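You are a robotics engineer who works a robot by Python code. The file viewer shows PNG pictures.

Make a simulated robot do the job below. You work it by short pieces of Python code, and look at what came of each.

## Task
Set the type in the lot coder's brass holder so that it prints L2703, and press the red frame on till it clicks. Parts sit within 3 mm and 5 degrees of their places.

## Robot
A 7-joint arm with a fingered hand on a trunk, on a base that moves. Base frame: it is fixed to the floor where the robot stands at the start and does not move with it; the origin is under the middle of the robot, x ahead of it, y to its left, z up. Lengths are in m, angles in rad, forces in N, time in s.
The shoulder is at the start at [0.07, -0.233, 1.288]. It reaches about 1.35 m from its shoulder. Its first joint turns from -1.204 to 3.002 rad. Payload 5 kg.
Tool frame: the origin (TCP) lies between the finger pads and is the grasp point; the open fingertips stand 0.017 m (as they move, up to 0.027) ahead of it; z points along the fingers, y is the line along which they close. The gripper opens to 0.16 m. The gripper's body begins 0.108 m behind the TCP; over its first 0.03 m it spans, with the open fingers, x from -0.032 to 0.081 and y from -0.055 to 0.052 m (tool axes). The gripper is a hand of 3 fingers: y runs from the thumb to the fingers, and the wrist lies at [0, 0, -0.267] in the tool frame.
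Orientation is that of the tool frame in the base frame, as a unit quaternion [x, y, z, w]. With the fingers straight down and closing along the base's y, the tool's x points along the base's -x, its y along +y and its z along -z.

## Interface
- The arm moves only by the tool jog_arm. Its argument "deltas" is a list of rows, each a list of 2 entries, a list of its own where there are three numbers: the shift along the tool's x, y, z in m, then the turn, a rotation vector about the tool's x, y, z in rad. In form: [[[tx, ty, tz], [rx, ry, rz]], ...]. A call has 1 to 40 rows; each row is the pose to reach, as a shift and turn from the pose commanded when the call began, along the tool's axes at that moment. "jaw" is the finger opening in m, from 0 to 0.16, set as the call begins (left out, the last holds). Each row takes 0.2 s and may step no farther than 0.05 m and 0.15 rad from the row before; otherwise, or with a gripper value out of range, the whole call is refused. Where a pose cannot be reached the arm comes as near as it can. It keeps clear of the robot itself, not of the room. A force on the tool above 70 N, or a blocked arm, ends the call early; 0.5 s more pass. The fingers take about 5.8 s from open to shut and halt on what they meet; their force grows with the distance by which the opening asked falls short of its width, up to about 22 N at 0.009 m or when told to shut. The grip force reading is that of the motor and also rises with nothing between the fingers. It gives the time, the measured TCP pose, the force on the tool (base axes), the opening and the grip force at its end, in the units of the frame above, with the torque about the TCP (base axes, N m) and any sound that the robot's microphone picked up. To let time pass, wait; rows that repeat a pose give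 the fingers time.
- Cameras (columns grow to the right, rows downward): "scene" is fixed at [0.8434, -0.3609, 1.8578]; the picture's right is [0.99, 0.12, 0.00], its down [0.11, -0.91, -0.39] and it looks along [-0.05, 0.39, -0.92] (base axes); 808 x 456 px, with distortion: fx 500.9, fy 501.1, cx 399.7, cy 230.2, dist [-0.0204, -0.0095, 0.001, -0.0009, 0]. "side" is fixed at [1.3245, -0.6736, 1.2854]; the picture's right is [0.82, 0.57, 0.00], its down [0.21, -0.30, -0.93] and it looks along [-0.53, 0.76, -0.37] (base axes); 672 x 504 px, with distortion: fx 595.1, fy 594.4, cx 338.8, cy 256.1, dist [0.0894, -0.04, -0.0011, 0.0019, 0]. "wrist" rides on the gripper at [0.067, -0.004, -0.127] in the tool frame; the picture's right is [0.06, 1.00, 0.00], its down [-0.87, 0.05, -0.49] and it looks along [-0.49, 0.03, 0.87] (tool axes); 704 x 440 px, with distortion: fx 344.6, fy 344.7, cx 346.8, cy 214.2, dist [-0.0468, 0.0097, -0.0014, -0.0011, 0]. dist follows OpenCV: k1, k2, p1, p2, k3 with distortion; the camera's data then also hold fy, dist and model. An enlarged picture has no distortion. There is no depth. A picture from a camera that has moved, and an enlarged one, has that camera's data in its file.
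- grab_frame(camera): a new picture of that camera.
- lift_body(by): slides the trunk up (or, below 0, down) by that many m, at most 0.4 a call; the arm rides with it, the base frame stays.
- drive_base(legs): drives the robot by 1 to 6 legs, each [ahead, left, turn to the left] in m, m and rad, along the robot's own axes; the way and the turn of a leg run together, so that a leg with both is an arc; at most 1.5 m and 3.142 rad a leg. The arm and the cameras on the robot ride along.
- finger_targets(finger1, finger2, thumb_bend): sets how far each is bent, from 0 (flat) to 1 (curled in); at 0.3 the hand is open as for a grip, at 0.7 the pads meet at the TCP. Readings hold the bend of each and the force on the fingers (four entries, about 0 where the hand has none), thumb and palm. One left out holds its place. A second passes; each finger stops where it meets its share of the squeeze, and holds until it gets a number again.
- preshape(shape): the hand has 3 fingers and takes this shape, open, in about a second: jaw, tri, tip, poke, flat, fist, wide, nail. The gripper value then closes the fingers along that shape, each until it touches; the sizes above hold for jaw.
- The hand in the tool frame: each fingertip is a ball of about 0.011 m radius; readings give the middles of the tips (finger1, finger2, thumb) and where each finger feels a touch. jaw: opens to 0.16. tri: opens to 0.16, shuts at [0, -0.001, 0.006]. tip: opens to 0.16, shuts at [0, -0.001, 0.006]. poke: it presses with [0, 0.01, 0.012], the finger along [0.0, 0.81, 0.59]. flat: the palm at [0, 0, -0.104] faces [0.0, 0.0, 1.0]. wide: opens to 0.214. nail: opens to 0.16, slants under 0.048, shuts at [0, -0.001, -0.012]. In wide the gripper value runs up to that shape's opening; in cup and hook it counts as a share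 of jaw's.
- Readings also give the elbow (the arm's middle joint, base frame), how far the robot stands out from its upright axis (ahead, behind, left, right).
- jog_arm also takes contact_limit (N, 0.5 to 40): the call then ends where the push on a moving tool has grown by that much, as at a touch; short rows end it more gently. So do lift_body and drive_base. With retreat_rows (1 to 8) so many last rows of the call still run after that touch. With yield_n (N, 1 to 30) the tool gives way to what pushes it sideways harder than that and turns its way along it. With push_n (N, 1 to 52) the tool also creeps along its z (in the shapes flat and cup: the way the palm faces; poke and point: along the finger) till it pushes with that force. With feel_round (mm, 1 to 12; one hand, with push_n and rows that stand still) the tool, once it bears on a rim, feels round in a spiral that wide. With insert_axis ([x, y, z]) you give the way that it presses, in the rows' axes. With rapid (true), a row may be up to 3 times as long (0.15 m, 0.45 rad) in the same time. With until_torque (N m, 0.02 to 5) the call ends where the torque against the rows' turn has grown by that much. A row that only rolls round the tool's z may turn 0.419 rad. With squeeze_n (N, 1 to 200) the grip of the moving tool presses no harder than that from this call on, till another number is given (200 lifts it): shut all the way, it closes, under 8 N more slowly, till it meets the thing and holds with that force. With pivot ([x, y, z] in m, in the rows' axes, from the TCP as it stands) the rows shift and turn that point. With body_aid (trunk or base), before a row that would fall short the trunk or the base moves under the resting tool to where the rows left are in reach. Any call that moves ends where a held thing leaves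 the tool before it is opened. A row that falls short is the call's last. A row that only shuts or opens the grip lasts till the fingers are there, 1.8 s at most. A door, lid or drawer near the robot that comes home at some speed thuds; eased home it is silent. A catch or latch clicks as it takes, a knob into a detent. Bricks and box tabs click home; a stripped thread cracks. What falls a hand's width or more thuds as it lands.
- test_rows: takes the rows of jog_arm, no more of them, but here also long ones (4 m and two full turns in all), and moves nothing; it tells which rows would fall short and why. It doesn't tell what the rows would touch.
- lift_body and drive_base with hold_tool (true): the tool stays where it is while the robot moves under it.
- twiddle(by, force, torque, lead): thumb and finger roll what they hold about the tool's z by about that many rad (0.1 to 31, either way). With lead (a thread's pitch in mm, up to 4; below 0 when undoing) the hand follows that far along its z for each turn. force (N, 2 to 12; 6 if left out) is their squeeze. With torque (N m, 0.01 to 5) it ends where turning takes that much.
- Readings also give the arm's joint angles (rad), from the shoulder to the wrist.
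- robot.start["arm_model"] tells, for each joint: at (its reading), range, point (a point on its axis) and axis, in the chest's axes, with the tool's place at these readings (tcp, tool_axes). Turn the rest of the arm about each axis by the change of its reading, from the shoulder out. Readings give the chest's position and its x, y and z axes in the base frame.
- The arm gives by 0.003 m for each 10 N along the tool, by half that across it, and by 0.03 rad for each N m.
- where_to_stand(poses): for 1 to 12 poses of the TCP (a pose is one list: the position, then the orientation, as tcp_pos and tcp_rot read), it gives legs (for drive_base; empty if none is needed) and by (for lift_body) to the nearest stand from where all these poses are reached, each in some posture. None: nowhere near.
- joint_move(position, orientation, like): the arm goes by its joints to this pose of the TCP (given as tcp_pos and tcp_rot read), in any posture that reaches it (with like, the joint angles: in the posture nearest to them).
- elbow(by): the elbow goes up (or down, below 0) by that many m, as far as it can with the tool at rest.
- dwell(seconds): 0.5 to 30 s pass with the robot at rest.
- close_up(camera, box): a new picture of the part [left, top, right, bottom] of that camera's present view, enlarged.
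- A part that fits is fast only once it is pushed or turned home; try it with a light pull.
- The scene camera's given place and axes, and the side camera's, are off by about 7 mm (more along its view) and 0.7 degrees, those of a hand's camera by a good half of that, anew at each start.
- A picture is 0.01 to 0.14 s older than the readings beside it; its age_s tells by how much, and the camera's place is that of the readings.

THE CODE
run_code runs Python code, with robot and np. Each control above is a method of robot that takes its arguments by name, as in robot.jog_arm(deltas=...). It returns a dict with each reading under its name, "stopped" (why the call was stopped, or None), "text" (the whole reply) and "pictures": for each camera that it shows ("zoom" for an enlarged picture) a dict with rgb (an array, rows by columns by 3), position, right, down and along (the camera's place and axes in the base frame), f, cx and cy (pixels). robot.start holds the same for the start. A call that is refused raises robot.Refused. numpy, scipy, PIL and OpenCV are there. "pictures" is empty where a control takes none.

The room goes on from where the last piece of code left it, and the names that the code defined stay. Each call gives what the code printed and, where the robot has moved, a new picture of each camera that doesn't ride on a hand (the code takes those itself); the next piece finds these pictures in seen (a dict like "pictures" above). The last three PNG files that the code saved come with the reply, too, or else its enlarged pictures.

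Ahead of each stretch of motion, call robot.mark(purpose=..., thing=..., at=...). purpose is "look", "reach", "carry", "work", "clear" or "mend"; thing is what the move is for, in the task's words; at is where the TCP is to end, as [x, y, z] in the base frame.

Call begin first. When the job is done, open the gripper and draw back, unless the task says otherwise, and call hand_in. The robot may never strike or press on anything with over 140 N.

Request:
begin()

```text
The code runs in /workdir/runs/start0.
clock: 0.0
tcp_pos: [0.5549, -0.1942, 1.1723]
tcp_rot: [0.0, 1.0, 0.001, -0.001]
wrist_force: [-0.2, -0.6, 0.9]
ft_torque: [-0.03, 0.0, -0.06]
opening: 0.1599
grasp_force: 0.1
shape: jaw
bend: [0.3, 0.3, 0.3]
finger forces: [0.0, 0.1, 0.0, 0.1, 0.0, 0.1]
fingertips: [[0.0149, 0.091, 0.0077], [-0.0154, 0.0901, 0.0074], [-0.0003, -0.091, 0.0044]]
joint angles: [-0.461, 2.564, 0.742, 2.299, -0.929, 0.595, 1.531]
elbow: [0.3083, -0.5198, 1.7108]
trunk travel left (down, up): [-0.678, 0.262]
robot x, y, heading: [-0.0008, 0.0024, -0.002]
stands out: [0.609, 0.28, 0.28, 0.622]
chest position: [0.0034, -0.0054, 1.2873]
chest axes: [[1.0, 0.0, -0.0031], [0.0, 1.0, 0.0037], [0.0031, -0.0037, 1.0]]
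at 0 s; pictures: scene, side
```

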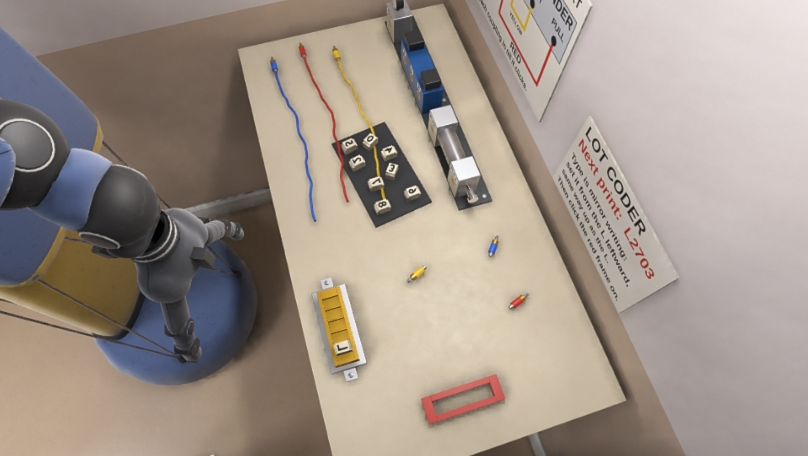

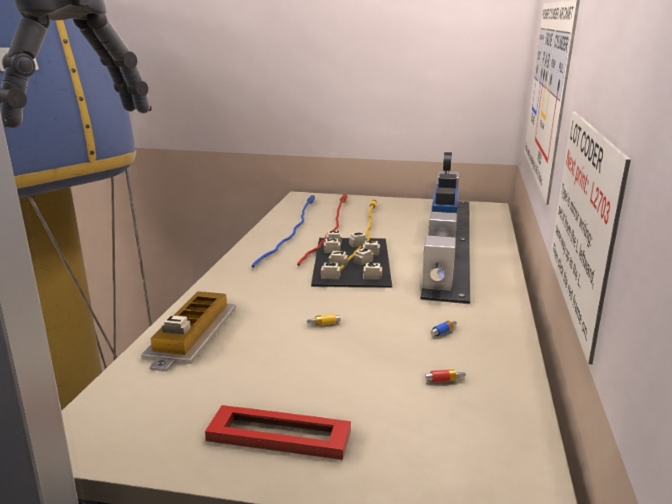

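```python
from PIL import Image
print(robot.start.keys())
print(robot.start['arm_model'])
def save(p,name):
    Image.fromarray(p['rgb']).save(name)
def cu(cam,box,name):
    r=robot.close_up(camera=cam,box=box)
    p=r['pictures']['zoom']; save(p,name); return p
z1=cu('scene',[325,110,445,235],'z1.png')
z2=cu('scene',[285,265,405,390],'z2.png')
z3=cu('scene',[540,105,700,320],'z3.png')
print({k:v for k,v in z1.items() if k!='rgb'}, z1['rgb'].shape)
```

```text
dict_keys(['stopped', 'text', 'clock', 'tcp_pos', 'tcp_rot', 'wrist_force', 'ft_torque', 'opening', 'grasp_force', 'shape', 'bend', 'finger forces', 'fingertips', 'joint angles', 'elbow', 'trunk travel left (down, up)', 'robot x, y, heading', 'stands out', 'chest position', 'chest axes', 'pictures', 'arm_model'])
{'at': [-0.46059, 2.56424, 0.74159, 2.29773, -0.92921, 0.59498, 1.53065], 'range': [[-1.15192, 2.96706], [-0.40143, 2.56563], [-2.56563, 2.56563], [0.03491, 2.51327], [-1.46608, 1.46608], [-2.00713, 2.00713], [-3.00197, 3.00197]], 'point': [[0.0659, -0.1405, 0.0013], [0.0659, -0.2285, 0.0016], [0.1283, -0.32, 0.1286], [0.3048, -0.5122, 0.425], [0.4929, -0.1808, 0.2347], [0.5461, -0.1834, 0.157], [0.5464, -0.1838, 0.102]], 'axis': [[0.0, -1.0, 0.0037], [-0.8972, 0.0016, 0.4417], [0.3701, -0.5431, 0.7537], [-0.4282, 0.6203, 0.6572], [0.8245, -0.0296, 0.5651], [0.0402, 0.9992, -0.0062], [0.0054, -0.0064, -1.0]], 'slides': [False, False, False, False, False, False, False], 'tcp': [0.5475, -0.1851, -0.1097], 'tool_axes': [[-1.0, 0.0, -0.0054], [0.0, 1.0, -0.0064], [0.0054, -0.0064, -1.0]]}
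{'position': array([ 0.8434, -0.3609,  1.8578]), 'right': array([0.9924, 0.1228, 0.    ]), 'down': array([ 0.1132, -0.9147, -0.388 ]), 'along': array([-0.0476,  0.3851, -0.9217]), 'f': 1821.3, 'cx': 457.4, 'cy': 437.7, 'age_s': 0.095} (455, 808, 3)
at 0 s; pictures: z1.png, z2.png, z3.png
```

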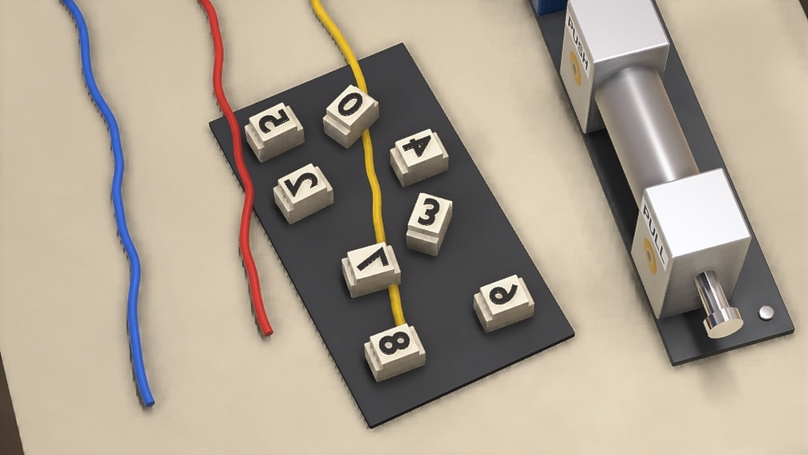

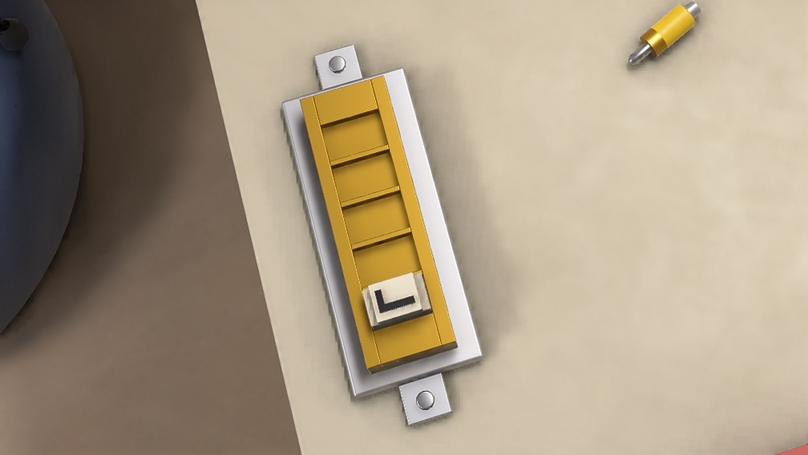

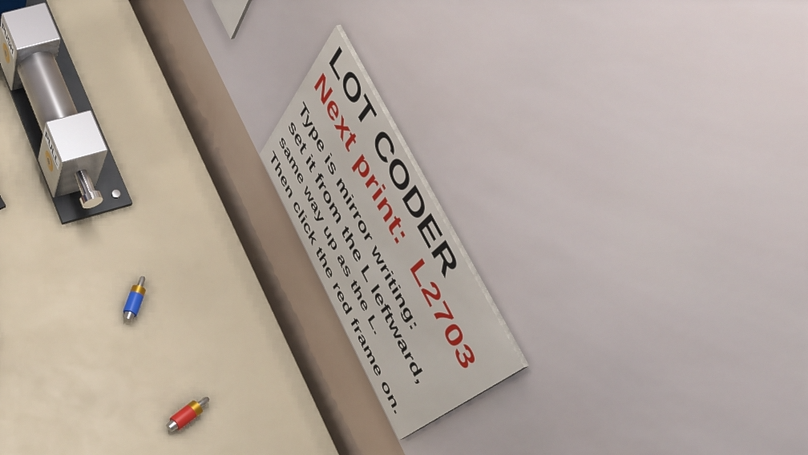

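```python
zA=cu('scene',[315,122,450,198],'z1.png')
zB=cu('side',[295,218,407,302],'z2.png')
zC=cu('side',[130,284,248,372],'z3.png')
for z in (zA,zB,zC): print({k:v for k,v in z.items() if k!='rgb'}, z['rgb'].shape)
```

```text
{'position': array([ 0.8434, -0.3609,  1.8578]), 'right': array([0.9924, 0.1228, 0.    ]), 'down': array([ 0.1132, -0.9147, -0.388 ]), 'along': array([-0.0476,  0.3851, -0.9217]), 'f': 2994.1, 'cx': 506.8, 'cy': 647.7, 'age_s': 0.095} (455, 808, 3)
{'position': array([ 1.3245, -0.6736,  1.2854]), 'right': array([0.82  , 0.5723, 0.    ]), 'down': array([ 0.2112, -0.3027, -0.9294]), 'along': array([-0.5319,  0.7621, -0.3691]), 'f': 3572.6, 'cx': 263.0, 'cy': 229.3, 'age_s': 0.104} (506, 672, 3)
{'position': array([ 1.3245, -0.6736,  1.2854]), 'right': array([0.82  , 0.5723, 0.    ]), 'down': array([ 0.2112, -0.3027, -0.9294]), 'along': array([-0.5319,  0.7621, -0.3691]), 'f': 3429.3, 'cx': 1193.1, 'cy': -160.3, 'age_s': 0.104} (506, 672, 3)
at 0 s; pictures: z1.png, z2.png, z3.png
```

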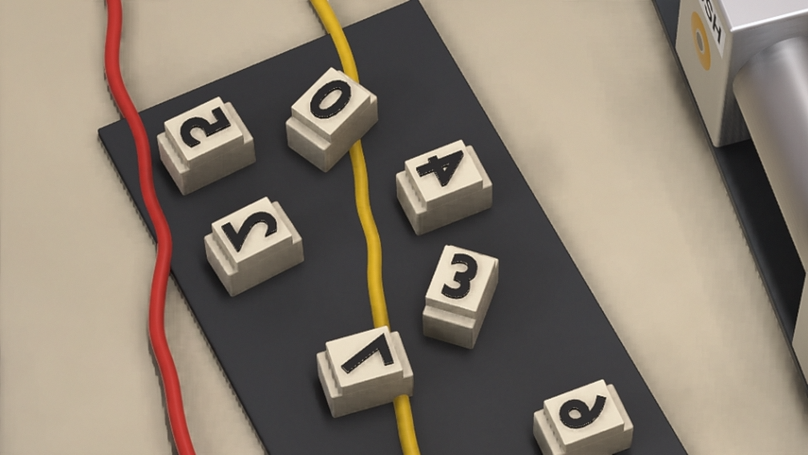

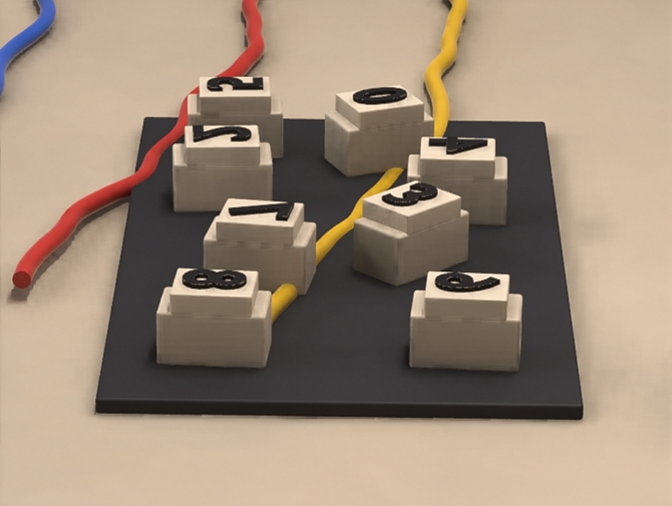

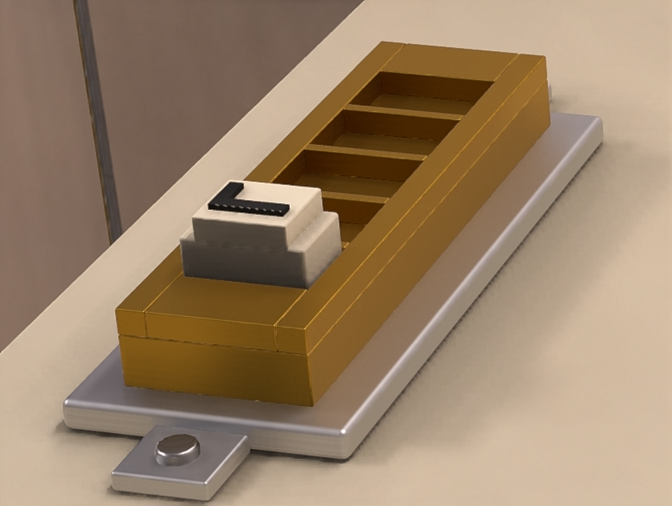

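```python
zD=cu('scene',[395,360,530,436],'z1.png')
zE=cu('side',[195,375,360,490],'z2.png')
zF=cu('scene',[270,305,405,381],'z3.png')
for z in (zD,zE,zF): print({k:v for k,v in z.items() if k in('f','cx','cy')}, z['rgb'].shape)
w=robot.grab_frame(camera='wrist')['pictures']['wrist']; 
print({k:v for k,v in w.items() if k!='rgb'})
w0=w
```

```text
{'f': 2970.1, 'cx': 29.2, 'cy': -770.1} (455, 808, 3)
{'f': 2438.2, 'cx': 585.6, 'cy': -463.8} (506, 672, 3)
{'f': 2989.8, 'cx': 775.8, 'cy': -446.3} (455, 808, 3)
{'position': array([ 0.489 , -0.199 ,  1.2996]), 'right': array([-6.180e-02,  9.981e-01,  4.000e-04]), 'down': array([0.8688, 0.0536, 0.4922]), 'along': array([ 0.4913,  0.0308, -0.8705]), 'f': 344.6, 'cx': 346.8, 'cy': 214.2, 'fy': 344.7, 'dist': array([-0.0468,  0.0097, -0.0014, -0.0011,  0.    ]), 'model': 'radial', 'age_s': 0.038}
at 0 s; pictures: z1.png, z2.png, z3.png
```

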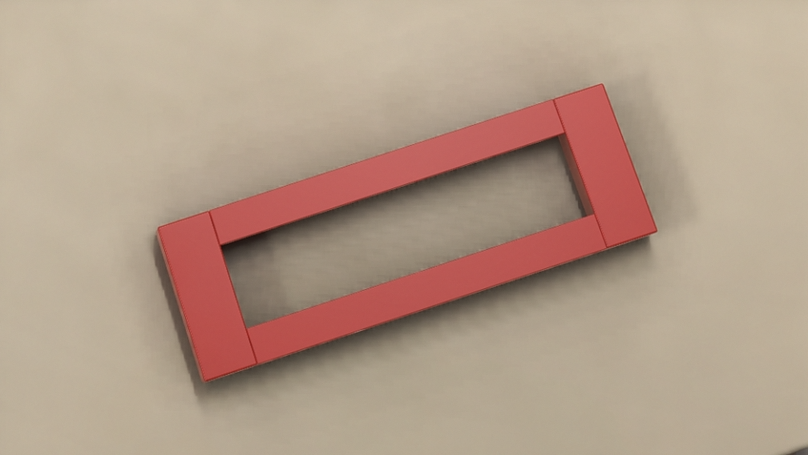

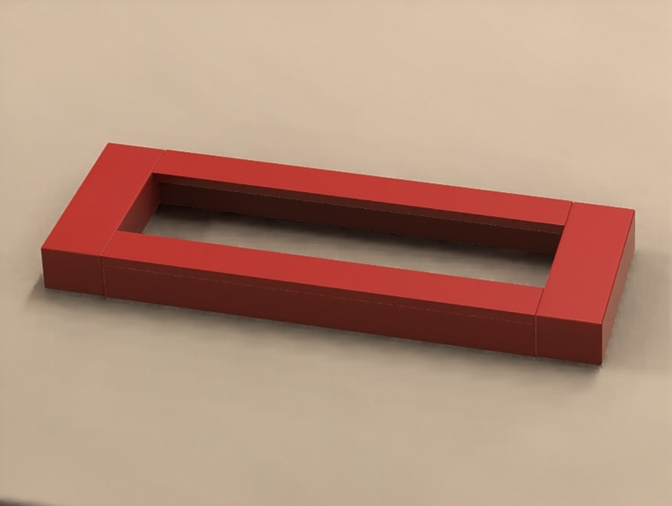

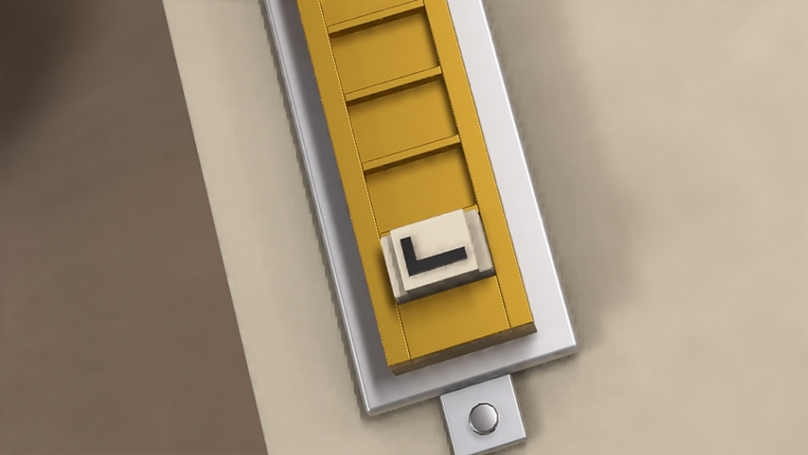

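```python
import cv2
from scipy.spatial.transform import Rotation as Rot
np.set_printoptions(precision=4,suppress=True,linewidth=160)
def camR(p): 
    M=np.array([p['right'],p['down'],p['along']]).T
    U,_,Vt=np.linalg.svd(M); return U@Vt
def ray(p,u,v):
    if 'dist' in p and p['dist'] is not None:
        K=np.array([[p['f'],0,p['cx']],[0,p.get('fy',p['f']),p['cy']],[0,0,1]])
        x,y=cv2.undistortPoints(np.array([[[u,v]]],float),K,np.array(p['dist'],float))[0,0]
    else: x,y=(u-p['cx'])/p['f'],(v-p['cy'])/p['f']
    d=camR(p)@np.array([x,y,1]); return np.array(p['position']),d/np.linalg.norm(d)
def proj(p,P):
    P=np.atleast_2d(P); c=(P-np.array(p['position']))@camR(p)
    x=c[:,0]/c[:,2];y=c[:,1]/c[:,2]
    if 'dist' in p and p['dist'] is not None:
        k1,k2,p1,p2,k3=p['dist']; r2=x*x+y*y; g=1+k1*r2+k2*r2**2+k3*r2**3
        x,y=x*g+2*p1*x*y+p2*(r2+2*x*x), y*g+p1*(r2+2*y*y)+2*p2*x*y
    return np.stack([p['cx']+p['f']*x,p['cy']+p.get('fy',p['f'])*y],1)
def tri(*obs):
    A=np.zeros((3,3));b=np.zeros(3);rs=[]
    for p,u,v in obs:
        o,d=ray(p,u,v);M=np.eye(3)-np.outer(d,d);A+=M;b+=M@o;rs.append((o,M))
    X=np.linalg.solve(A,b); return X,[round(float(np.linalg.norm(M@(X-o))),4) for o,M in rs]
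def onz(p,u,v,z):
    o,d=ray(p,u,v); return o+d*(z-o[2])/d[2]
print('frame')
for a,b in [((158,228),(108,143)),((603,84),(635,209)),((657,231),(602,324)),((204,380),(41,248))]:
    print(tri((zD,*a),(zE,*b)))
print('holder')
for a,b in [((300,98),(382,41)),((384,75),(546,56)),((456,342),(305,329)),((366,368),(116,309))]:
    print(tri((z2,*a),(zC,*b)))
print('mat')
for a,b in [((209,123),(144,117)),((403,43),(545,122)),((575,334),(582,406)),((370,426),(96,400))]:
    print(tri((z1,*a),(zB,*b)))
save(w0,'w.png')
```

```text
frame
(array([ 0.8779, -0.279 ,  0.8689]), [0.0049, 0.0049])
(array([ 1.0166, -0.2176,  0.8678]), [0.0052, 0.0052])
(array([ 1.0356, -0.2607,  0.8674]), [0.005, 0.005])
(array([ 0.8966, -0.3221,  0.8685]), [0.0046, 0.0046])
holder
(array([ 0.6474, -0.1035,  0.8851]), [0.0059, 0.0059])
(array([ 0.6914, -0.0848,  0.885 ]), [0.0061, 0.0061])
(array([ 0.7527, -0.2235,  0.8857]), [0.0054, 0.0054])
(array([ 0.7082, -0.242 ,  0.8852]), [0.0055, 0.0055])
mat
(array([0.6122, 0.2605, 0.8593]), [0.0081, 0.0081])
(array([0.7283, 0.3378, 0.858 ]), [0.0088, 0.0088])
(array([0.8602, 0.1389, 0.8585]), [0.0074, 0.0074])
(array([0.7439, 0.0628, 0.859 ]), [0.0069, 0.0069])
at 0 s; pictures: w.png
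```

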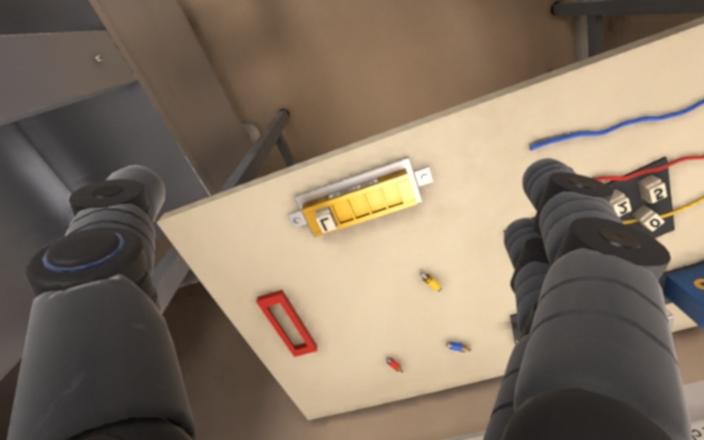

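```python
def rect(p,c,z,half,res=0.0002,ang=0,interp=cv2.INTER_CUBIC):
    # top view; picture up = direction ang (rad, from +x), as seen from above
    hx,hy=(half,half) if np.isscalar(half) else half
    nx,ny=int(2*hx/res),int(2*hy/res)
    up=np.array([np.cos(ang),np.sin(ang)]);rt=np.array([np.sin(ang),-np.cos(ang)])
    J,I=np.meshgrid(np.arange(nx),np.arange(ny))
    XY=np.array(c[:2])+((J-nx/2)*res)[...,None]*rt+((ny/2-I)*res)[...,None]*up
    P=np.concatenate([XY,np.full((ny,nx,1),z)],2).reshape(-1,3)
    uv=proj(p,P).reshape(ny,nx,2).astype(np.float32)
    return cv2.remap(p['rgb'],uv[...,0],uv[...,1],interp)
faces={'a':((205,125),(236,84)),'b':((250,231),(222,134)),'0':((331,100),(380,95)),'3':((461,276),(410,194)),'7':((366,354),(261,210)),'4':((441,166),(459,146))}
ims=[]
for k,(a,b) in faces.items():
    X,e=tri((zA,*a),(zB,*b));print(k,X,e)
    c=onz(zA,*a,0.883)
    ims.append(rect(zA,c,0.883,0.026,0.00016,ang=0)[:,::-1])
Image.fromarray(np.vstack([np.hstack(ims[:3]),np.hstack(ims[3:])])).save('r.png')
wA=cu('wrist',[280,145,440,245],'z1.png')
wB=cu('wrist',[580,150,704,240],'z2.png')
```

```text
a [0.6575 0.253  0.8828] [0.0077, 0.0077]
b [0.6823 0.2093 0.8829] [0.0083, 0.0083]
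0 [0.7041 0.2701 0.883 ] [0.0082, 0.0082]
3 [0.7629 0.1988 0.8833] [0.0073, 0.0073]
7 [0.7322 0.162  0.883 ] [0.0071, 0.0071]
4 [0.7498 0.2471 0.8814] [0.0082, 0.0082]
at 0 s; pictures: r.png, z1.png, z2.png
```

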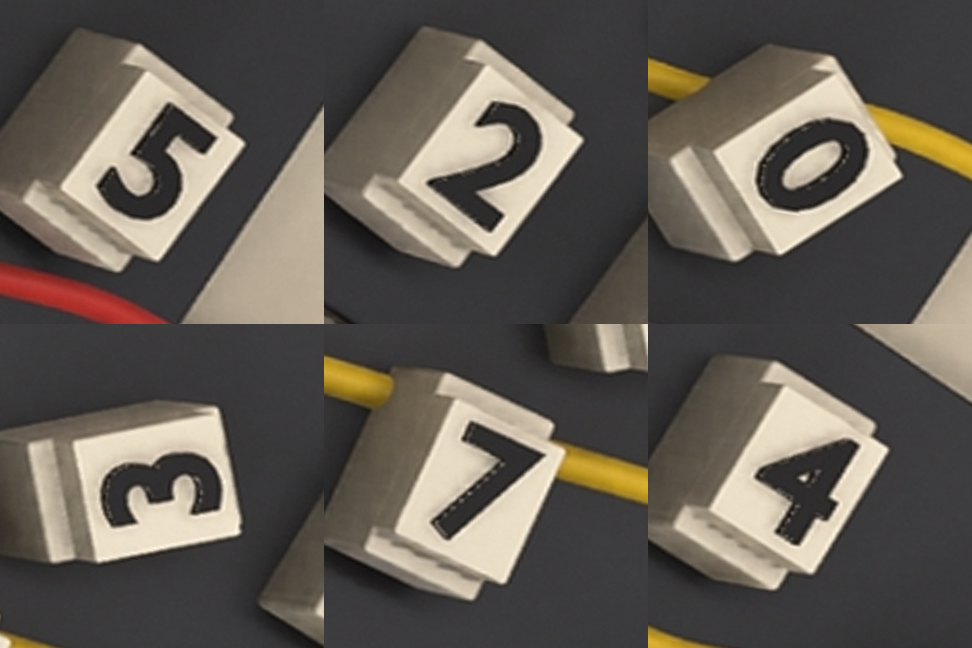

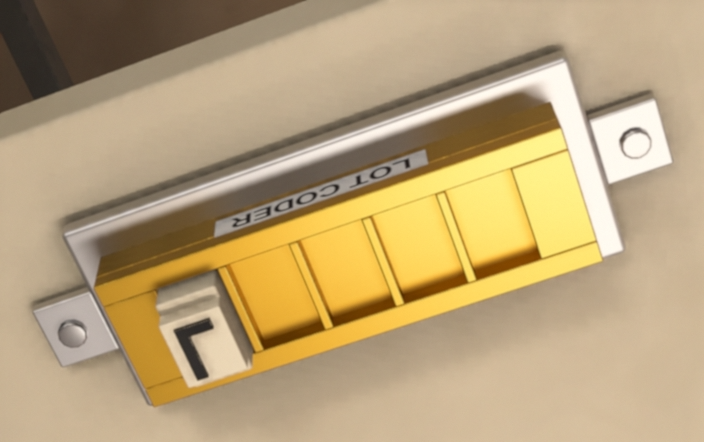

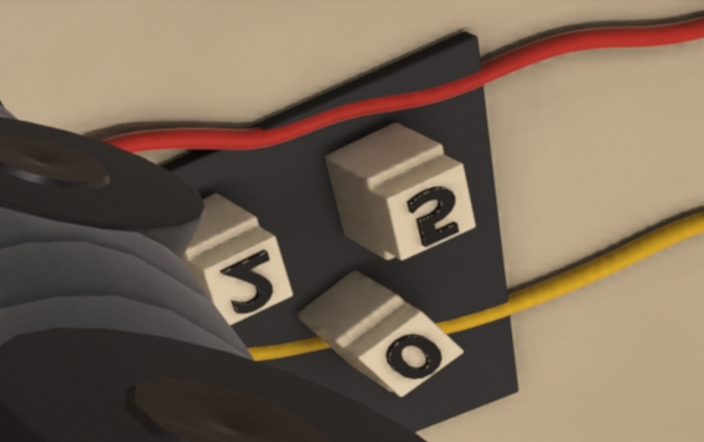

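```python
wC=cu('wrist',[290,180,407,253],'z1.png')
wD=cu('wrist',[330,150,447,223],'z4.png')
wE=cu('wrist',[228,285,345,360],'z2.png')
zG=cu('scene',[270,265,405,341],'z5.png')
zH=cu('side',[0,0,200,150],'z3.png')
def crop(p,box,s,name):
    im=Image.fromarray(p['rgb']).crop(box); im=im.resize((im.width*s,im.height*s),Image.BICUBIC); im.save(name)
crop(zC,(160,160,380,310),4,'c.png')
save(wE,'z2.png');save(zH,'z3.png')
```

```text
at 0 s; pictures: c.png, z2.png, z3.png
```

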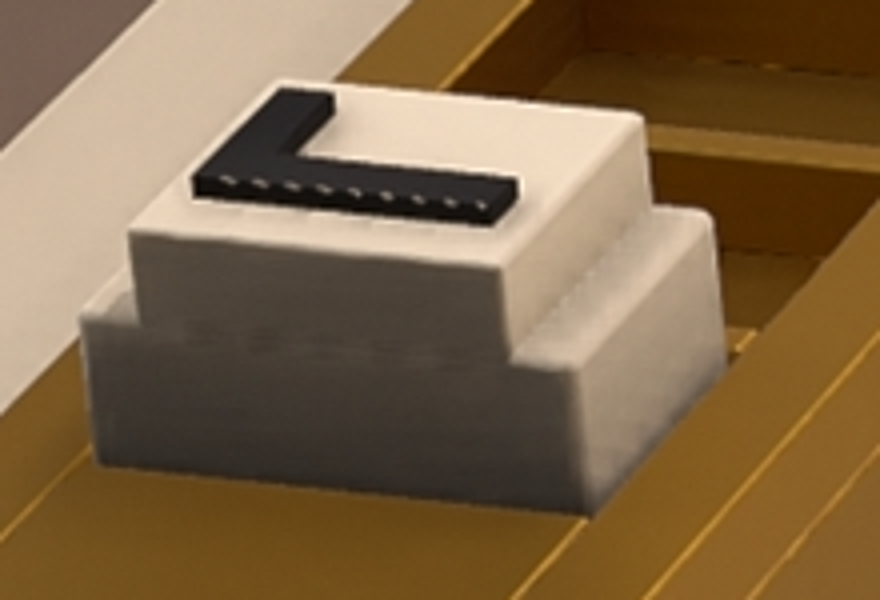

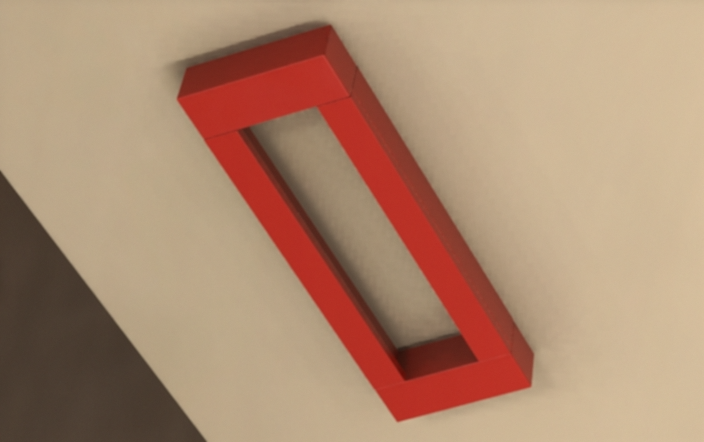

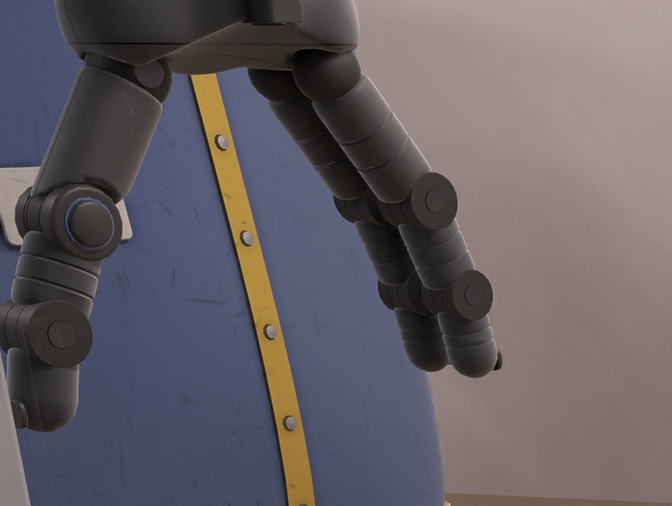

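```python
from scipy.optimize import least_squares
for p in (z1,z2,zA,zD,zF,zG): p['cam']='scene'
for p in (zB,zC,zE,zH): p['cam']='side'
for p in (w0,wA,wB,wC,wD,wE): p['cam']='wrist'; p['grp']='g0'
PR=dict(hx=.70,hy=-.163,hz=.885,ha=np.radians(23.7),HU=.024,HV=.076,PU=.0155,PV=.0105,pit=.024,pd=.007,
        BU=.015,BV=.010,TU=.0115,b1=.017,b2=.024,mz=.859,
        fx=.957,fy=-.27,fz=.868,fa=np.radians(23.8-90),FU=.024,FV=.076,WU=.013,WV=.059,fh=.012,Lu=0,Lv=0,
        mx=.736,my=.2,ma=np.radians(33.5),MU=.07,MV=.12)
for k,(x,y,a) in {'5':(.6575,.253,32),'2':(.6823,.2093,32),'0':(.7041,.2701,58),'3':(.7629,.1988,-97),'7':(.7322,.162,27),'4':(.7498,.2471,32)}.items():
    PR['x'+k]=x;PR['y'+k]=y;PR['a'+k]=np.radians(a)
for c in ('scene','side','wrist'):
    for i in range(6): PR[f'{c}{i}']=0.
def corr(p,Q):
    c=p['cam'];d=np.array([Q[f'{c}{i}'] for i in range(6)])
    g=p.get('grp')
    if g and f'{g}_0' in Q: d=d+np.array([Q[f'{g}_{i}'] for i in range(6)])
    R0=camR(p);R=R0@Rot.from_rotvec(d[3:]).as_matrix()
    q=dict(p);q['position']=np.array(p['position'])+R0@d[:3];q['right'],q['down'],q['along']=R.T;return q
def T2(x,y,a,z):
    c,s=np.cos(a),np.sin(a)
    return lambda u,v,w=0:np.array([x+c*u-s*v,y+s*u+c*v,z+w])
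def H(Q):return T2(Q['hx'],Q['hy'],Q['ha'],Q['hz'])
def F(Q):return T2(Q['fx'],Q['fy'],Q['fa'],Q['fz'])
def M(Q):return T2(Q['mx'],Q['my'],Q['ma'],Q['mz'])
def B(Q,k):return T2(Q['x'+k],Q['y'+k],Q['a'+k],Q['mz'])
OB=[]
def hc(su,sv):return lambda Q:H(Q)(su*Q['HU'],sv*Q['HV'])
def pc(su,i,sv):return lambda Q:H(Q)(su*Q['PU'],(i-2)*Q['pit']+sv*Q['PV'])
def fc(su,sv,w=0):return lambda Q:F(Q)(su*Q['FU'],sv*Q['FV'],-w*Q['fh'])
def wc(su,sv):return lambda Q:F(Q)(su*Q['WU'],sv*Q['WV'])
def mc(su,sv):return lambda Q:M(Q)(su*Q['MU'],sv*Q['MV'])
def lc(su,sv,l):return lambda Q:H(Q)(Q['Lu']+su*(Q['TU'] if l==2 else Q['BU']),Q['Lv']-2*Q['pit']+sv*Q['BV'],-Q['pd']+[0,Q['b1'],Q['b2']][l])
def bc(k,su,sv,l):return lambda Q:B(Q,k)(su*(Q['TU'] if l==2 else Q['BU']),sv*Q['BV'],[0,Q['b1'],Q['b2']][l])
S4=[(-1,1),(1,1),(1,-1),(-1,-1)]
def add(p,fs,uvs):
    for f,uv in zip(fs,uvs):
        if uv is not None: OB.append((p,f,np.array(uv,float)))
add(z2,[hc(*s) for s in S4],[(300,98),(384,75),(456,342),(366,368)])
add(zC,[hc(*s) for s in S4],[(382,41),(546,56),(305,329),(116,309)])
add(wA,[hc(*s) for s in S4],[(560,126),(603,259),(153,405),(95,286)])
add(zC,[pc(-1,4,1),pc(1,4,1),pc(-1,3,1),pc(1,3,1),pc(-1,2,1),pc(1,2,1)],[(381,71),(496,81),(343,110),(460,121),(302,150),(422,161)])
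add(wA,[pc(-1,4,1),pc(1,4,1),pc(-1,4,-1),pc(1,4,-1),pc(-1,3,1),pc(1,3,1)],[(512,168),(542,257),(446,192),(477,279),(438,194),(470,281)])
add(zF,[pc(-1,1,1),pc(1,1,1),pc(-1,2,1),pc(1,2,1)],[(364,171),(460,142),(346,102),(442,73)])
add(zC,[lc(*s,2) for s in S4],[(228.5,179.5),(321,188),(285,226.5),(192,217.5)])
add(zC,[lc(*s,1) for s in S4],[None,(338.5,212.5),(304,252.5),(180,240)])
add(zF,[lc(*s,2) for s in S4],[(389,231),(463,208),(479,268),(404,291)])
add(wA,[lc(*s,2) for s in S4],[(218,297),(248,368),(188,388),(159,318)])
# frame: u at fa (about -66 deg), v at about 24 deg
add(zD,[fc(*s) for s in S4],[(603,84),(657,231),(204,380),(158,228)])
add(zE,[fc(*s) for s in S4],[(635,209),(602,324),(41,248),(108,143)])
add(zE,[fc(*s,1) for s in S4],[None,(601,365),(44,288),None])
add(wE,[fc(*s) for s in S4],[(531,386),(398,421),(177,97),(324,55)])
add(zD,[wc(*s) for s in S4],[(565,132),(594,213),(246,328),(220,245)])
add(wE,[wc(*s) for s in S4],[(479,361),(405,380),(237,129),(316,107)])
add(z1,[mc(*s) for s in S4],[(209,123),(403,43),(575,334),(370,426)])
add(zB,[mc(*s) for s in S4],[(144,117),(545,122),(582,406),(96,400)])
add(wB,[mc(*s) for s in S4],[(476,37),(518,391),None,None])
add(zA,[bc('5',*s,2) for s in S4],[(164,123),(219,96),(242,134),(186,161)])
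add(zA,[bc('2',*s,2) for s in S4],[(211,224),(267,197),(290,237),(234,263)])
add(zA,[bc('0',*s,2) for s in S4],[(291,107),(331,68),(371,93),(331,133)])
add(zA,[bc('7',*s,2) for s in S4],[(325,343),(386,326),(401,369),(340,387)])
add(zA,[bc('4',*s,2) for s in S4],[(404,162),(462,140),(481,179),(423,202)])
add(zA,[bc('3',*s,2) for s in S4],[(495,259),(476,309),(425,294),(446,245)])
add(zA,[bc('2',-1,-1,0),bc('2',1,-1,0),bc('7',-1,-1,0),bc('7',1,-1,0)],[(232,297),(304,260),(334,418),(412,395)])
add(zB,[bc('2',-1,-1,0),bc('2',1,-1,0),bc('2',-1,-1,1),bc('2',1,-1,1),bc('2',-1,-1,2),bc('2',1,-1,2)],[(174,210),(271,212),(172,164),(271,165),(184,143),(259,144)])
add(wB,[bc('5',*s,2) for s in S4],[(463,163),(476,228),(400,261),(387,196)])
add(wB,[bc('0',*s,2) for s in S4],[(419,311),(464,351),(403,396),(357,357)])
def prior(Q):
    r=[]
    for c,(a,b) in {'scene':(.006,.009),'side':(.006,.009),'wrist':(.003,.005)}.items():
        r+=[Q[f'{c}{i}']/(a if i<3 else b) for i in range(6)]
    r+=[Q['Lu']/.0005,Q['Lv']/.0005]
    for k in Q:
        if k.startswith('g') and '_' in k: r.append(Q[k]/(.0004 if int(k[-1])<3 else .001))
    return np.array(r)
def solve(Q,keys,fun,**kw):
    def f(x):
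        q=dict(Q);q.update(zip(keys,x));return fun(q)
    s=least_squares(f,[Q[k] for k in keys],x_scale=.001,**kw);q=dict(Q);q.update(zip(keys,s.x));return q,s
def fun(Q): return np.concatenate([(proj(corr(p,Q),f(Q))[0]-uv)/1.5 for p,f,uv in OB]+[prior(Q)])
Q,s=solve(PR,list(PR),fun,loss='soft_l1')
def show(Q,keys=None): print({k:round(float(np.degrees(v) if k in('ha','fa','ma') or (k[0]=='a' and len(k)==2) else v*1000),2) for k,v in Q.items() if keys is None or k in keys})
show(Q);r=fun(Q);print(np.sqrt(np.mean(r**2)),np.abs(r).max())
```

```text
{'hx': 707.11, 'hy': -168.51, 'hz': 889.67, 'ha': 24.04, 'HU': 23.54, 'HV': 74.87, 'PU': 16.07, 'PV': 10.36, 'pit': 23.59, 'pd': 6.8, 'BU': 15.61, 'BV': 9.67, 'TU': 11.89, 'b1': 16.42, 'b2': 22.81, 'mz': 865.58, 'fx': 962.43, 'fy': -273.64, 'fz': 874.89, 'fa': -65.99, 'FU': 23.4, 'FV': 74.99, 'WU': 12.79, 'WV': 57.95, 'fh': 12.92, 'Lu': 0.06, 'Lv': 0.06, 'mx': 741.96, 'my': 191.08, 'ma': 33.81, 'MU': 68.82, 'MV': 118.15, 'x5': 663.44, 'y5': 242.51, 'a5': 35.98, 'x2': 688.13, 'y2': 201.19, 'a2': 36.38, 'x0': 709.52, 'y0': 260.9, 'a0': 58.65, 'x3': 768.32, 'y3': 190.91, 'a3': -101.44, 'x7': 737.14, 'y7': 153.46, 'a7': 25.35, 'x4': 755.78, 'y4': 235.39, 'a4': 30.63, 'scene0': 3.74, 'scene1': 2.16, 'scene2': -0.44, 'scene3': 1.52, 'scene4': 6.13, 'scene5': -1.06, 'side0': 0.89, 'side1': -0.3, 'side2': 2.04, 'side3': -0.29, 'side4': -7.49, 'side5': -4.41, 'wrist0': -0.06, 'wrist1': -0.57, 'wrist2': -0.56, 'wrist3': 0.36, 'wrist4': 0.03, 'wrist5': 4.36}
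0.6601355431021999 5.116948899633674
at 0 s; pictures: none, as the robot has not moved
```

```python
def Rdown(deg):
    a=np.radians(deg);y=np.array([np.cos(a),np.sin(a),0]);z=np.array([0,0,-1.]);return np.array([np.cross(y,z),y,z]).T
last=robot.start
def pose(r=None):
    r=r or last;return np.array(r['tcp_pos']),Rot.from_quat(r['tcp_rot']).as_matrix()
def rows_from(p0,R0,poses):
    return [[(R0.T@(np.array(p)-p0)).tolist(),Rot.from_matrix(R0.T@R).as_rotvec().tolist()] for p,R in poses]
p0,R0=pose()
for name,seq in {'A':[((.62,0,1.08),150),((.688,.2,.97),216),((.688,.2,.885),216),((.71,-.19,.95),204),((.71,-.19,.905),204),((.71,.26,.95),238),((.71,.26,.885),238),((.74,.0,.97),150),((.768,.19,.885),79),((.7,-.12,.95),204),((.96,-.27,.88),114)],
                 'B':[((.688,.2,.97),36),((.688,.2,.885),36),((.71,-.19,.95),24),((.71,-.19,.905),24),((.71,.26,.885),58),((.74,.0,.97),-20),((.768,.19,.885),-101)]}.items():
    r=robot.test_rows(deltas=rows_from(p0,R0,[(p,Rdown(a)) for p,a in seq]));print(name,r['text'])
```

```text
A would fall short: row 1, 2, 3, 4, 6, 7, 8, 9, 10, 11 (row 1: joint 2, 5 at its end (1 is at the shoulder); short by 0.1 m and 0.454 rad; another posture of the arm reaches the last pose; with body_aid the robot looks for a place from which the rows are in reach)
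fingertips at the last pose, as now bent (base frame): [[0.909, -0.193, 0.875], [0.936, -0.181, 0.875], [0.997, -0.353, 0.878]]
B would fall short: row 1, 2, 3, 5, 6, 7 (row 1: joint 2, 5 at its end (1 is at the shoulder); short by 0.335 m and 0.681 rad; another posture of the arm reaches the last pose; with body_aid the robot looks for a place from which the rows are in reach)
fingertips at the last pose, as now bent (base frame): [[0.765, 0.1, 0.879], [0.736, 0.106, 0.879], [0.785, 0.281, 0.881]]
at 0 s; pictures: scene, side
```

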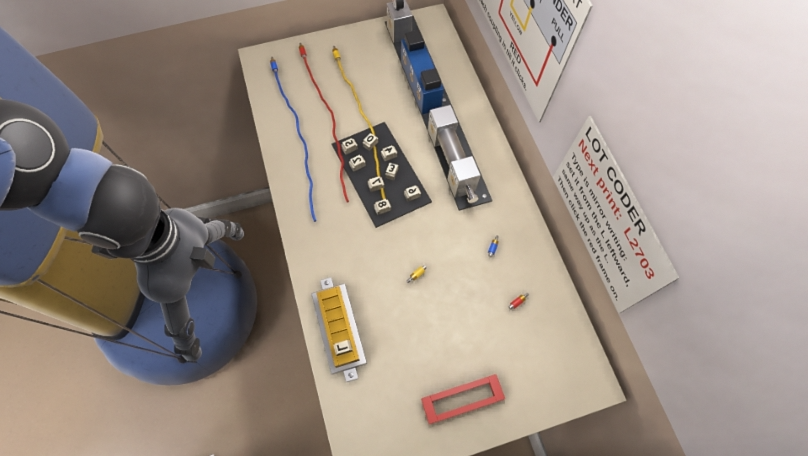

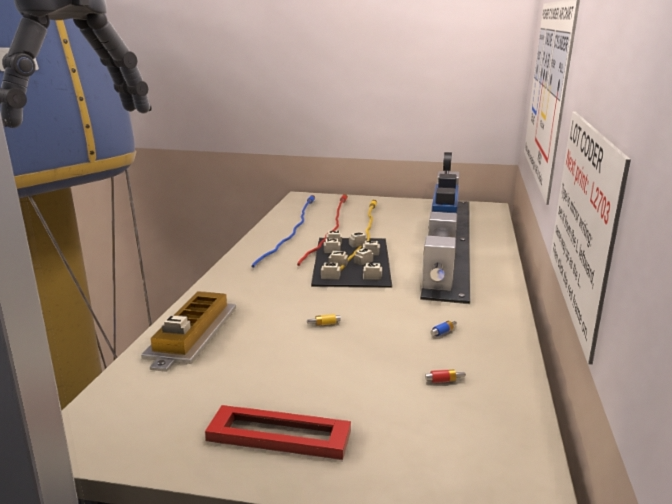

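```python
AM=robot.start['arm_model'];q0=np.array(AM['at']);LIM=np.array(AM['range']);PT=np.array(AM['point']);AX=np.array(AM['axis']);AX/=np.linalg.norm(AX,axis=1)[:,None]
def fk(q,all=False):
    R=np.eye(3);t=np.zeros(3);pts=[]
    for i in range(7):
        pts.append(R@PT[i]+t)
        Ri=Rot.from_rotvec(AX[i]*(q[i]-q0[i])).as_matrix();t=R@(PT[i]-Ri@PT[i])+t;R=R@Ri
    o=(R@np.array(AM['tcp'])+t,R@np.array(AM['tool_axes']).T)
    return o+(pts,) if all else o
def quat(R):return Rot.from_matrix(R).as_quat().tolist()
TA=[((.688,.2,.885),216),((.737,.153,.885),205),((.71,.26,.885),238),((.768,.19,.885),79),((.717,-.19,.905),204),((.688,-.125,.905),204),((.962,-.274,.88),114),((.688,.2,.97),216),((.717,-.19,.97),204)]
TB=[(p,a-180) for p,a in TA]
for T in (TA,TB):
    print(robot.where_to_stand(poses=[list(p)+quat(Rdown(a)) for p,a in T])['text'])
def ik(p,R,qi,wm=0.02):
    mid=LIM.mean(1);hw=(LIM[:,1]-LIM[:,0])/2
    def f(q):
        P,RR=fk(q);return np.r_[(P-p)*10,Rot.from_matrix(RR@R.T).as_rotvec()*3,wm*((q-mid)/hw)**4]
    s=least_squares(f,np.clip(qi,LIM[:,0]+1e-3,LIM[:,1]-1e-3),bounds=(LIM[:,0],LIM[:,1]),max_nfev=60)
    return s.x,np.linalg.norm(s.fun[:6])
def tryst(bx,by,bh,dz,T):
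    Rb=Rot.from_euler('z',bh,degrees=True).as_matrix();c=np.array([bx,by,1.2873+dz]);print('stand',bx,by,bh,dz)
    for p,a in T:
        qi=q0.copy();qi[6]=np.clip(q0[6]-np.radians(a-bh-90),-2.9,2.9)
        q,e=ik(Rb.T@(np.array(p)-c),Rb.T@Rdown(a),qi);print('  ',p,a,q.round(2),round(e,3),(Rb@fk(q,True)[2][3]+c).round(2))
tryst(0,0,0,0,TA[:7]);tryst(0,0,30,0,TA[:7]);tryst(0,0,30,0.2,TA[:7]);tryst(0,0,0,0.2,TA[:7])
```

```text
legs: []
by: 0.0
legs: []
by: 0.0
stand 0 0 0 0
   (0.688, 0.2, 0.885) 216 [-1.15  2.57  1.01  2.14 -0.65  0.06 -0.66] 2.415 [ 0.52 -0.51  1.47]
   (0.737, 0.153, 0.885) 205 [-1.15  2.57  0.99  2.07 -0.67  0.09 -0.53] 2.182 [ 0.52 -0.51  1.47]
   (0.71, 0.26, 0.885) 238 [-1.15  2.57  1.02  2.13 -0.59  0.06 -1.04] 2.886 [ 0.52 -0.51  1.47]
   (0.768, 0.19, 0.885) 79 [-1.15  2.57  0.99  2.04 -0.63  0.09  1.66] 2.509 [ 0.52 -0.51  1.47]
   (0.717, -0.19, 0.905) 204 [-1.14  2.57  0.88  1.92 -1.03  0.19 -0.72] 0.0 [ 0.52 -0.51  1.47]
   (0.688, -0.125, 0.905) 204 [-1.15  2.57  0.94  2.02 -1.01  0.14 -0.61] 0.258 [ 0.52 -0.51  1.47]
   (0.962, -0.274, 0.88) 114 [-1.15  2.57  0.71  1.5  -0.79  0.34  0.54] 0.813 [ 0.52 -0.51  1.46]
stand 0 0 30 0
   (0.688, 0.2, 0.885) 216 [-1.15  2.57  0.86  1.98 -0.99  0.14 -0.35] 0.094 [ 0.71 -0.18  1.47]
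   (0.737, 0.153, 0.885) 205 [-1.11  2.53  0.77  1.93 -0.96  0.18 -0.26] 0.0 [ 0.7  -0.21  1.48]
   (0.71, 0.26, 0.885) 238 [-1.15  2.57  0.88  1.92 -0.92  0.16 -0.77] 0.457 [ 0.7  -0.18  1.47]
   (0.768, 0.19, 0.885) 79 [-1.15  2.57  0.81  1.82 -0.98  0.22  1.89] 0.051 [ 0.71 -0.18  1.47]
   (0.717, -0.19, 0.905) 204 [-0.52  2.08  0.09  2.18 -0.94  0.11 -0.66] 0.0 [ 0.56 -0.5   1.51]
   (0.688, -0.125, 0.905) 204 [-0.66  2.15  0.26  2.24 -0.93  0.08 -0.5 ] 0.0 [ 0.59 -0.46  1.52]
   (0.962, -0.274, 0.88) 114 [-0.84  2.18  0.17  1.54 -0.82  0.42  0.56] 0.0 [ 0.63 -0.43  1.48]
stand 0 0 30 0.2
   (0.688, 0.2, 0.885) 216 [-1.15  2.57  0.47  2.01 -0.47 -0.01 -0.44] 1.165 [ 0.71 -0.19  1.66]
   (0.737, 0.153, 0.885) 205 [-1.15  2.57  0.41  1.95 -0.46  0.02 -0.3 ] 0.92 [ 0.71 -0.19  1.65]
   (0.71, 0.26, 0.885) 238 [-1.15  2.57  0.52  1.97 -0.47  0.02 -0.83] 1.494 [ 0.71 -0.19  1.66]
   (0.768, 0.19, 0.885) 79 [-1.15  2.57  0.44  1.9  -0.46  0.06  1.89] 1.128 [ 0.71 -0.19  1.66]
   (0.717, -0.19, 0.905) 204 [-1.04  2.18  0.14  2.03 -0.57 -0.08 -0.67] 0.0 [ 0.66 -0.41  1.63]
   (0.688, -0.125, 0.905) 204 [-1.11  2.28  0.23  2.08 -0.57 -0.13 -0.53] 0.0 [ 0.68 -0.35  1.62]
   (0.962, -0.274, 0.88) 114 [-1.15  2.35 -0.02  1.49 -0.27  0.35  0.82] 0.24 [ 0.7  -0.33  1.62]
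stand 0 0 0 0.2
   (0.688, 0.2, 0.885) 216 [-1.15  2.57  0.74  2.16 -0.41 -0.04 -0.78] 3.346 [ 0.52 -0.51  1.66]
   (0.737, 0.153, 0.885) 205 [-1.15  2.57  0.71  2.1  -0.42 -0.02 -0.63] 3.123 [ 0.52 -0.51  1.66]
   (0.71, 0.26, 0.885) 238 [-1.15  2.57  0.77  2.15 -0.39 -0.03 -1.15] 3.798 [ 0.52 -0.51  1.66]
   (0.768, 0.19, 0.885) 79 [-1.15  2.57  0.74  2.08 -0.4  -0.01  1.57] 3.436 [ 0.52 -0.51  1.66]
   (0.717, -0.19, 0.905) 204 [-1.15  2.57  0.49  1.97 -0.51  0.02 -0.77] 0.992 [ 0.52 -0.52  1.66]
   (0.688, -0.125, 0.905) 204 [-1.15  2.57  0.54  2.05 -0.51 -0.02 -0.71] 1.243 [ 0.52 -0.52  1.66]
   (0.962, -0.274, 0.88) 114 [-1.15  2.57  0.43  1.64 -0.39  0.19  0.64] 1.837 [ 0.52 -0.52  1.66]
at 0 s; pictures: scene, side
```

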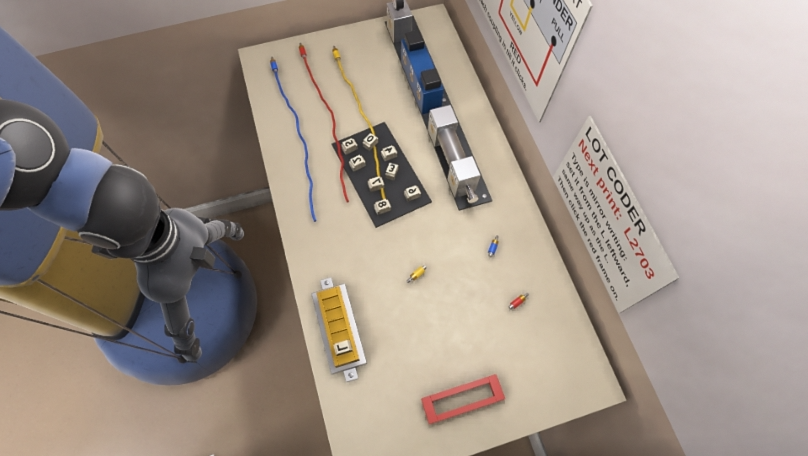

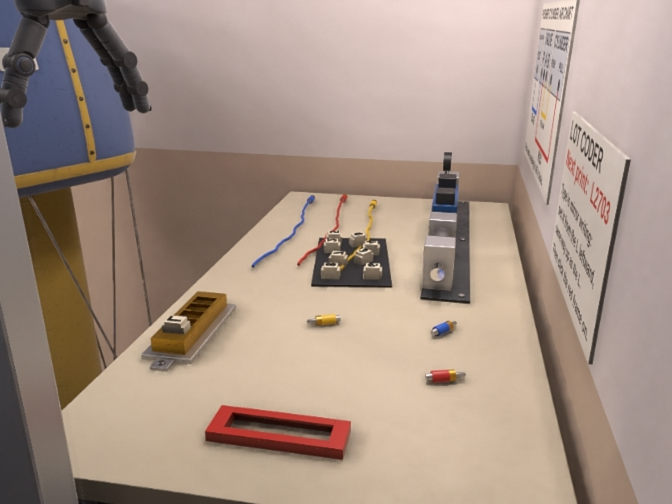

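```python
sc=dict(robot.start['pictures']['scene'],cam='scene')
for uv in [(238,49),(444,4),(626,400),(333,452)]: print(onz(corr(sc,Q),*uv,.862))
print('floor wall',[onz(corr(sc,Q),*uv,0) for uv in [(30,57),(380,0)]])
print('foot',[onz(corr(sc,Q),*uv,0.03) for uv in [(190,210),(268,197)]])
print('cab',[onz(corr(w0,Q),*uv,0.) for uv in [(198,195),(130,80),(105,30)]])
def margin(bx,by,bh,dz,T):
    Rb=Rot.from_euler('z',bh,degrees=True).as_matrix();c=np.array([bx,by,1.2873+dz]);ms=[]
    for p,a in T:
        qi=np.array([-.7,2.2,.3,2,-.9,.2,np.clip(q0[6]-np.radians(a-bh-90)-.5,-2.9,2.9)])
        q,e=ik(Rb.T@(np.array(p)-c),Rb.T@Rdown(a),qi);ms.append(np.min(np.minimum(q-LIM[:,0],LIM[:,1]-q))-e)
    return np.array(ms)
for st in [(0,0,40,0),(0,0,45,0),(0,0,40,-.08),(-.05,.15,30,0),(-.05,.15,35,0),(-.08,.2,30,0),(-.08,.2,35,0),(-.08,.2,30,-.08),(-.1,.25,24,0),(-.1,.25,30,0),(-.1,.25,30,-.08),(-.08,.1,40,0),(-.08,.1,40,-.08)]:
    print(st,margin(*st,TA).round(2))
```

```text
[0.3311 0.5042 0.862 ]
[0.8406 0.726  0.862 ]
[ 1.273  -0.2388  0.862 ]
[ 0.7351 -0.3943  0.862 ]
floor wall [array([-1.1018,  1.0943,  0.    ]), array([0.5128, 1.6541, 0.    ])]
foot [array([-0.0848,  0.389 ,  0.03  ]), array([0.2146, 0.485 , 0.03  ])]
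cab [array([ 1.1642, -0.7861,  0.    ]), array([ 0.7113, -0.9658,  0.    ]), array([ 0.5514, -1.0143,  0.    ])]
(0, 0, 40, 0) [0.13 0.19 0.06 0.13 0.28 0.21 0.57 0.16 0.26]
(0, 0, 45, 0) [0.21 0.27 0.13 0.22 0.26 0.19 0.59 0.24 0.24]
(0, 0, 40, -0.08) [0.15 0.22 0.08 0.17 0.26 0.18 0.49 0.16 0.26]
(-0.05, 0.15, 30, 0) [0.16 0.2  0.08 0.14 0.5  0.4  0.29 0.19 0.48]
(-0.05, 0.15, 35, 0) [0.24 0.29 0.16 0.22 0.48 0.38 0.45 0.27 0.47]
(-0.08, 0.2, 30, 0) [0.21 0.24 0.13 0.18 0.55 0.5  0.22 0.24 0.48]
(-0.08, 0.2, 35, 0) [0.3  0.34 0.21 0.27 0.54 0.48 0.35 0.32 0.47]
(-0.08, 0.2, 30, -0.08) [0.24 0.28 0.16 0.22 0.46 0.46 0.35 0.24 0.4 ]
(-0.1, 0.25, 24, 0) [0.16 0.18 0.08 0.12 0.53 0.51 0.04 0.2  0.47]
(-0.1, 0.25, 30, 0) [0.26 0.29 0.18 0.22 0.55 0.55 0.14 0.29 0.48]
(-0.1, 0.25, 30, -0.08) [0.29 0.32 0.21 0.26 0.47 0.46 0.27 0.28 0.4 ]
(-0.08, 0.1, 40, 0) [0.25 0.3  0.17 0.23 0.5  0.4  0.5  0.28 0.47]
(-0.08, 0.1, 40, -0.08) [0.28 0.32 0.2  0.27 0.45 0.38 0.5  0.27 0.38]
at 0 s; pictures: none, as the robot has not moved
```

```python
robot.mark(purpose='reach',thing='type 2',at=[0.688,0.201,0.887])
last=robot.drive_base(legs=[[0,0,0.82]]);print(last['stopped'])
last=robot.preshape(shape='tip');print(last['text'])
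w1=robot.grab_frame(camera='wrist')['pictures']['wrist'];save(w1,'w.png')
```

```text
None
clock: 3.5
tcp_pos: [0.5239, 0.2655, 1.1716]
tcp_rot: [-0.392, 0.92, 0.0, -0.001]
wrist_force: [0.0, 0.1, -0.5]
ft_torque: [-0.01, 0.01, 0.02]
opening: 0.16
grasp_force: 0.0
shape: tip
bend: [0.3, 0.3, 0.3]
finger forces: [0.1, 0.1, 0.0, 0.1, 0.0, 0.0]
fingertips: [[0.0155, 0.0901, 0.0068], [-0.0149, 0.0898, 0.006], [-0.0003, -0.091, 0.0044]]
joint angles: [-0.461, 2.564, 0.74, 2.297, -0.929, 0.595, 1.529]
elbow: [0.5899, -0.1342, 1.7092]
trunk travel left (down, up): [-0.678, 0.262]
robot x, y, heading: [0.0006, -0.001, 0.807]
stands out: [0.609, 0.28, 0.28, 0.623]
chest position: [0.0067, -0.0005, 1.2875]
chest axes: [[0.6921, 0.7218, -0.0032], [-0.7218, 0.6921, 0.0037], [0.0048, -0.0003, 1.0]]
at 4 s; pictures: scene, side, w.png
```

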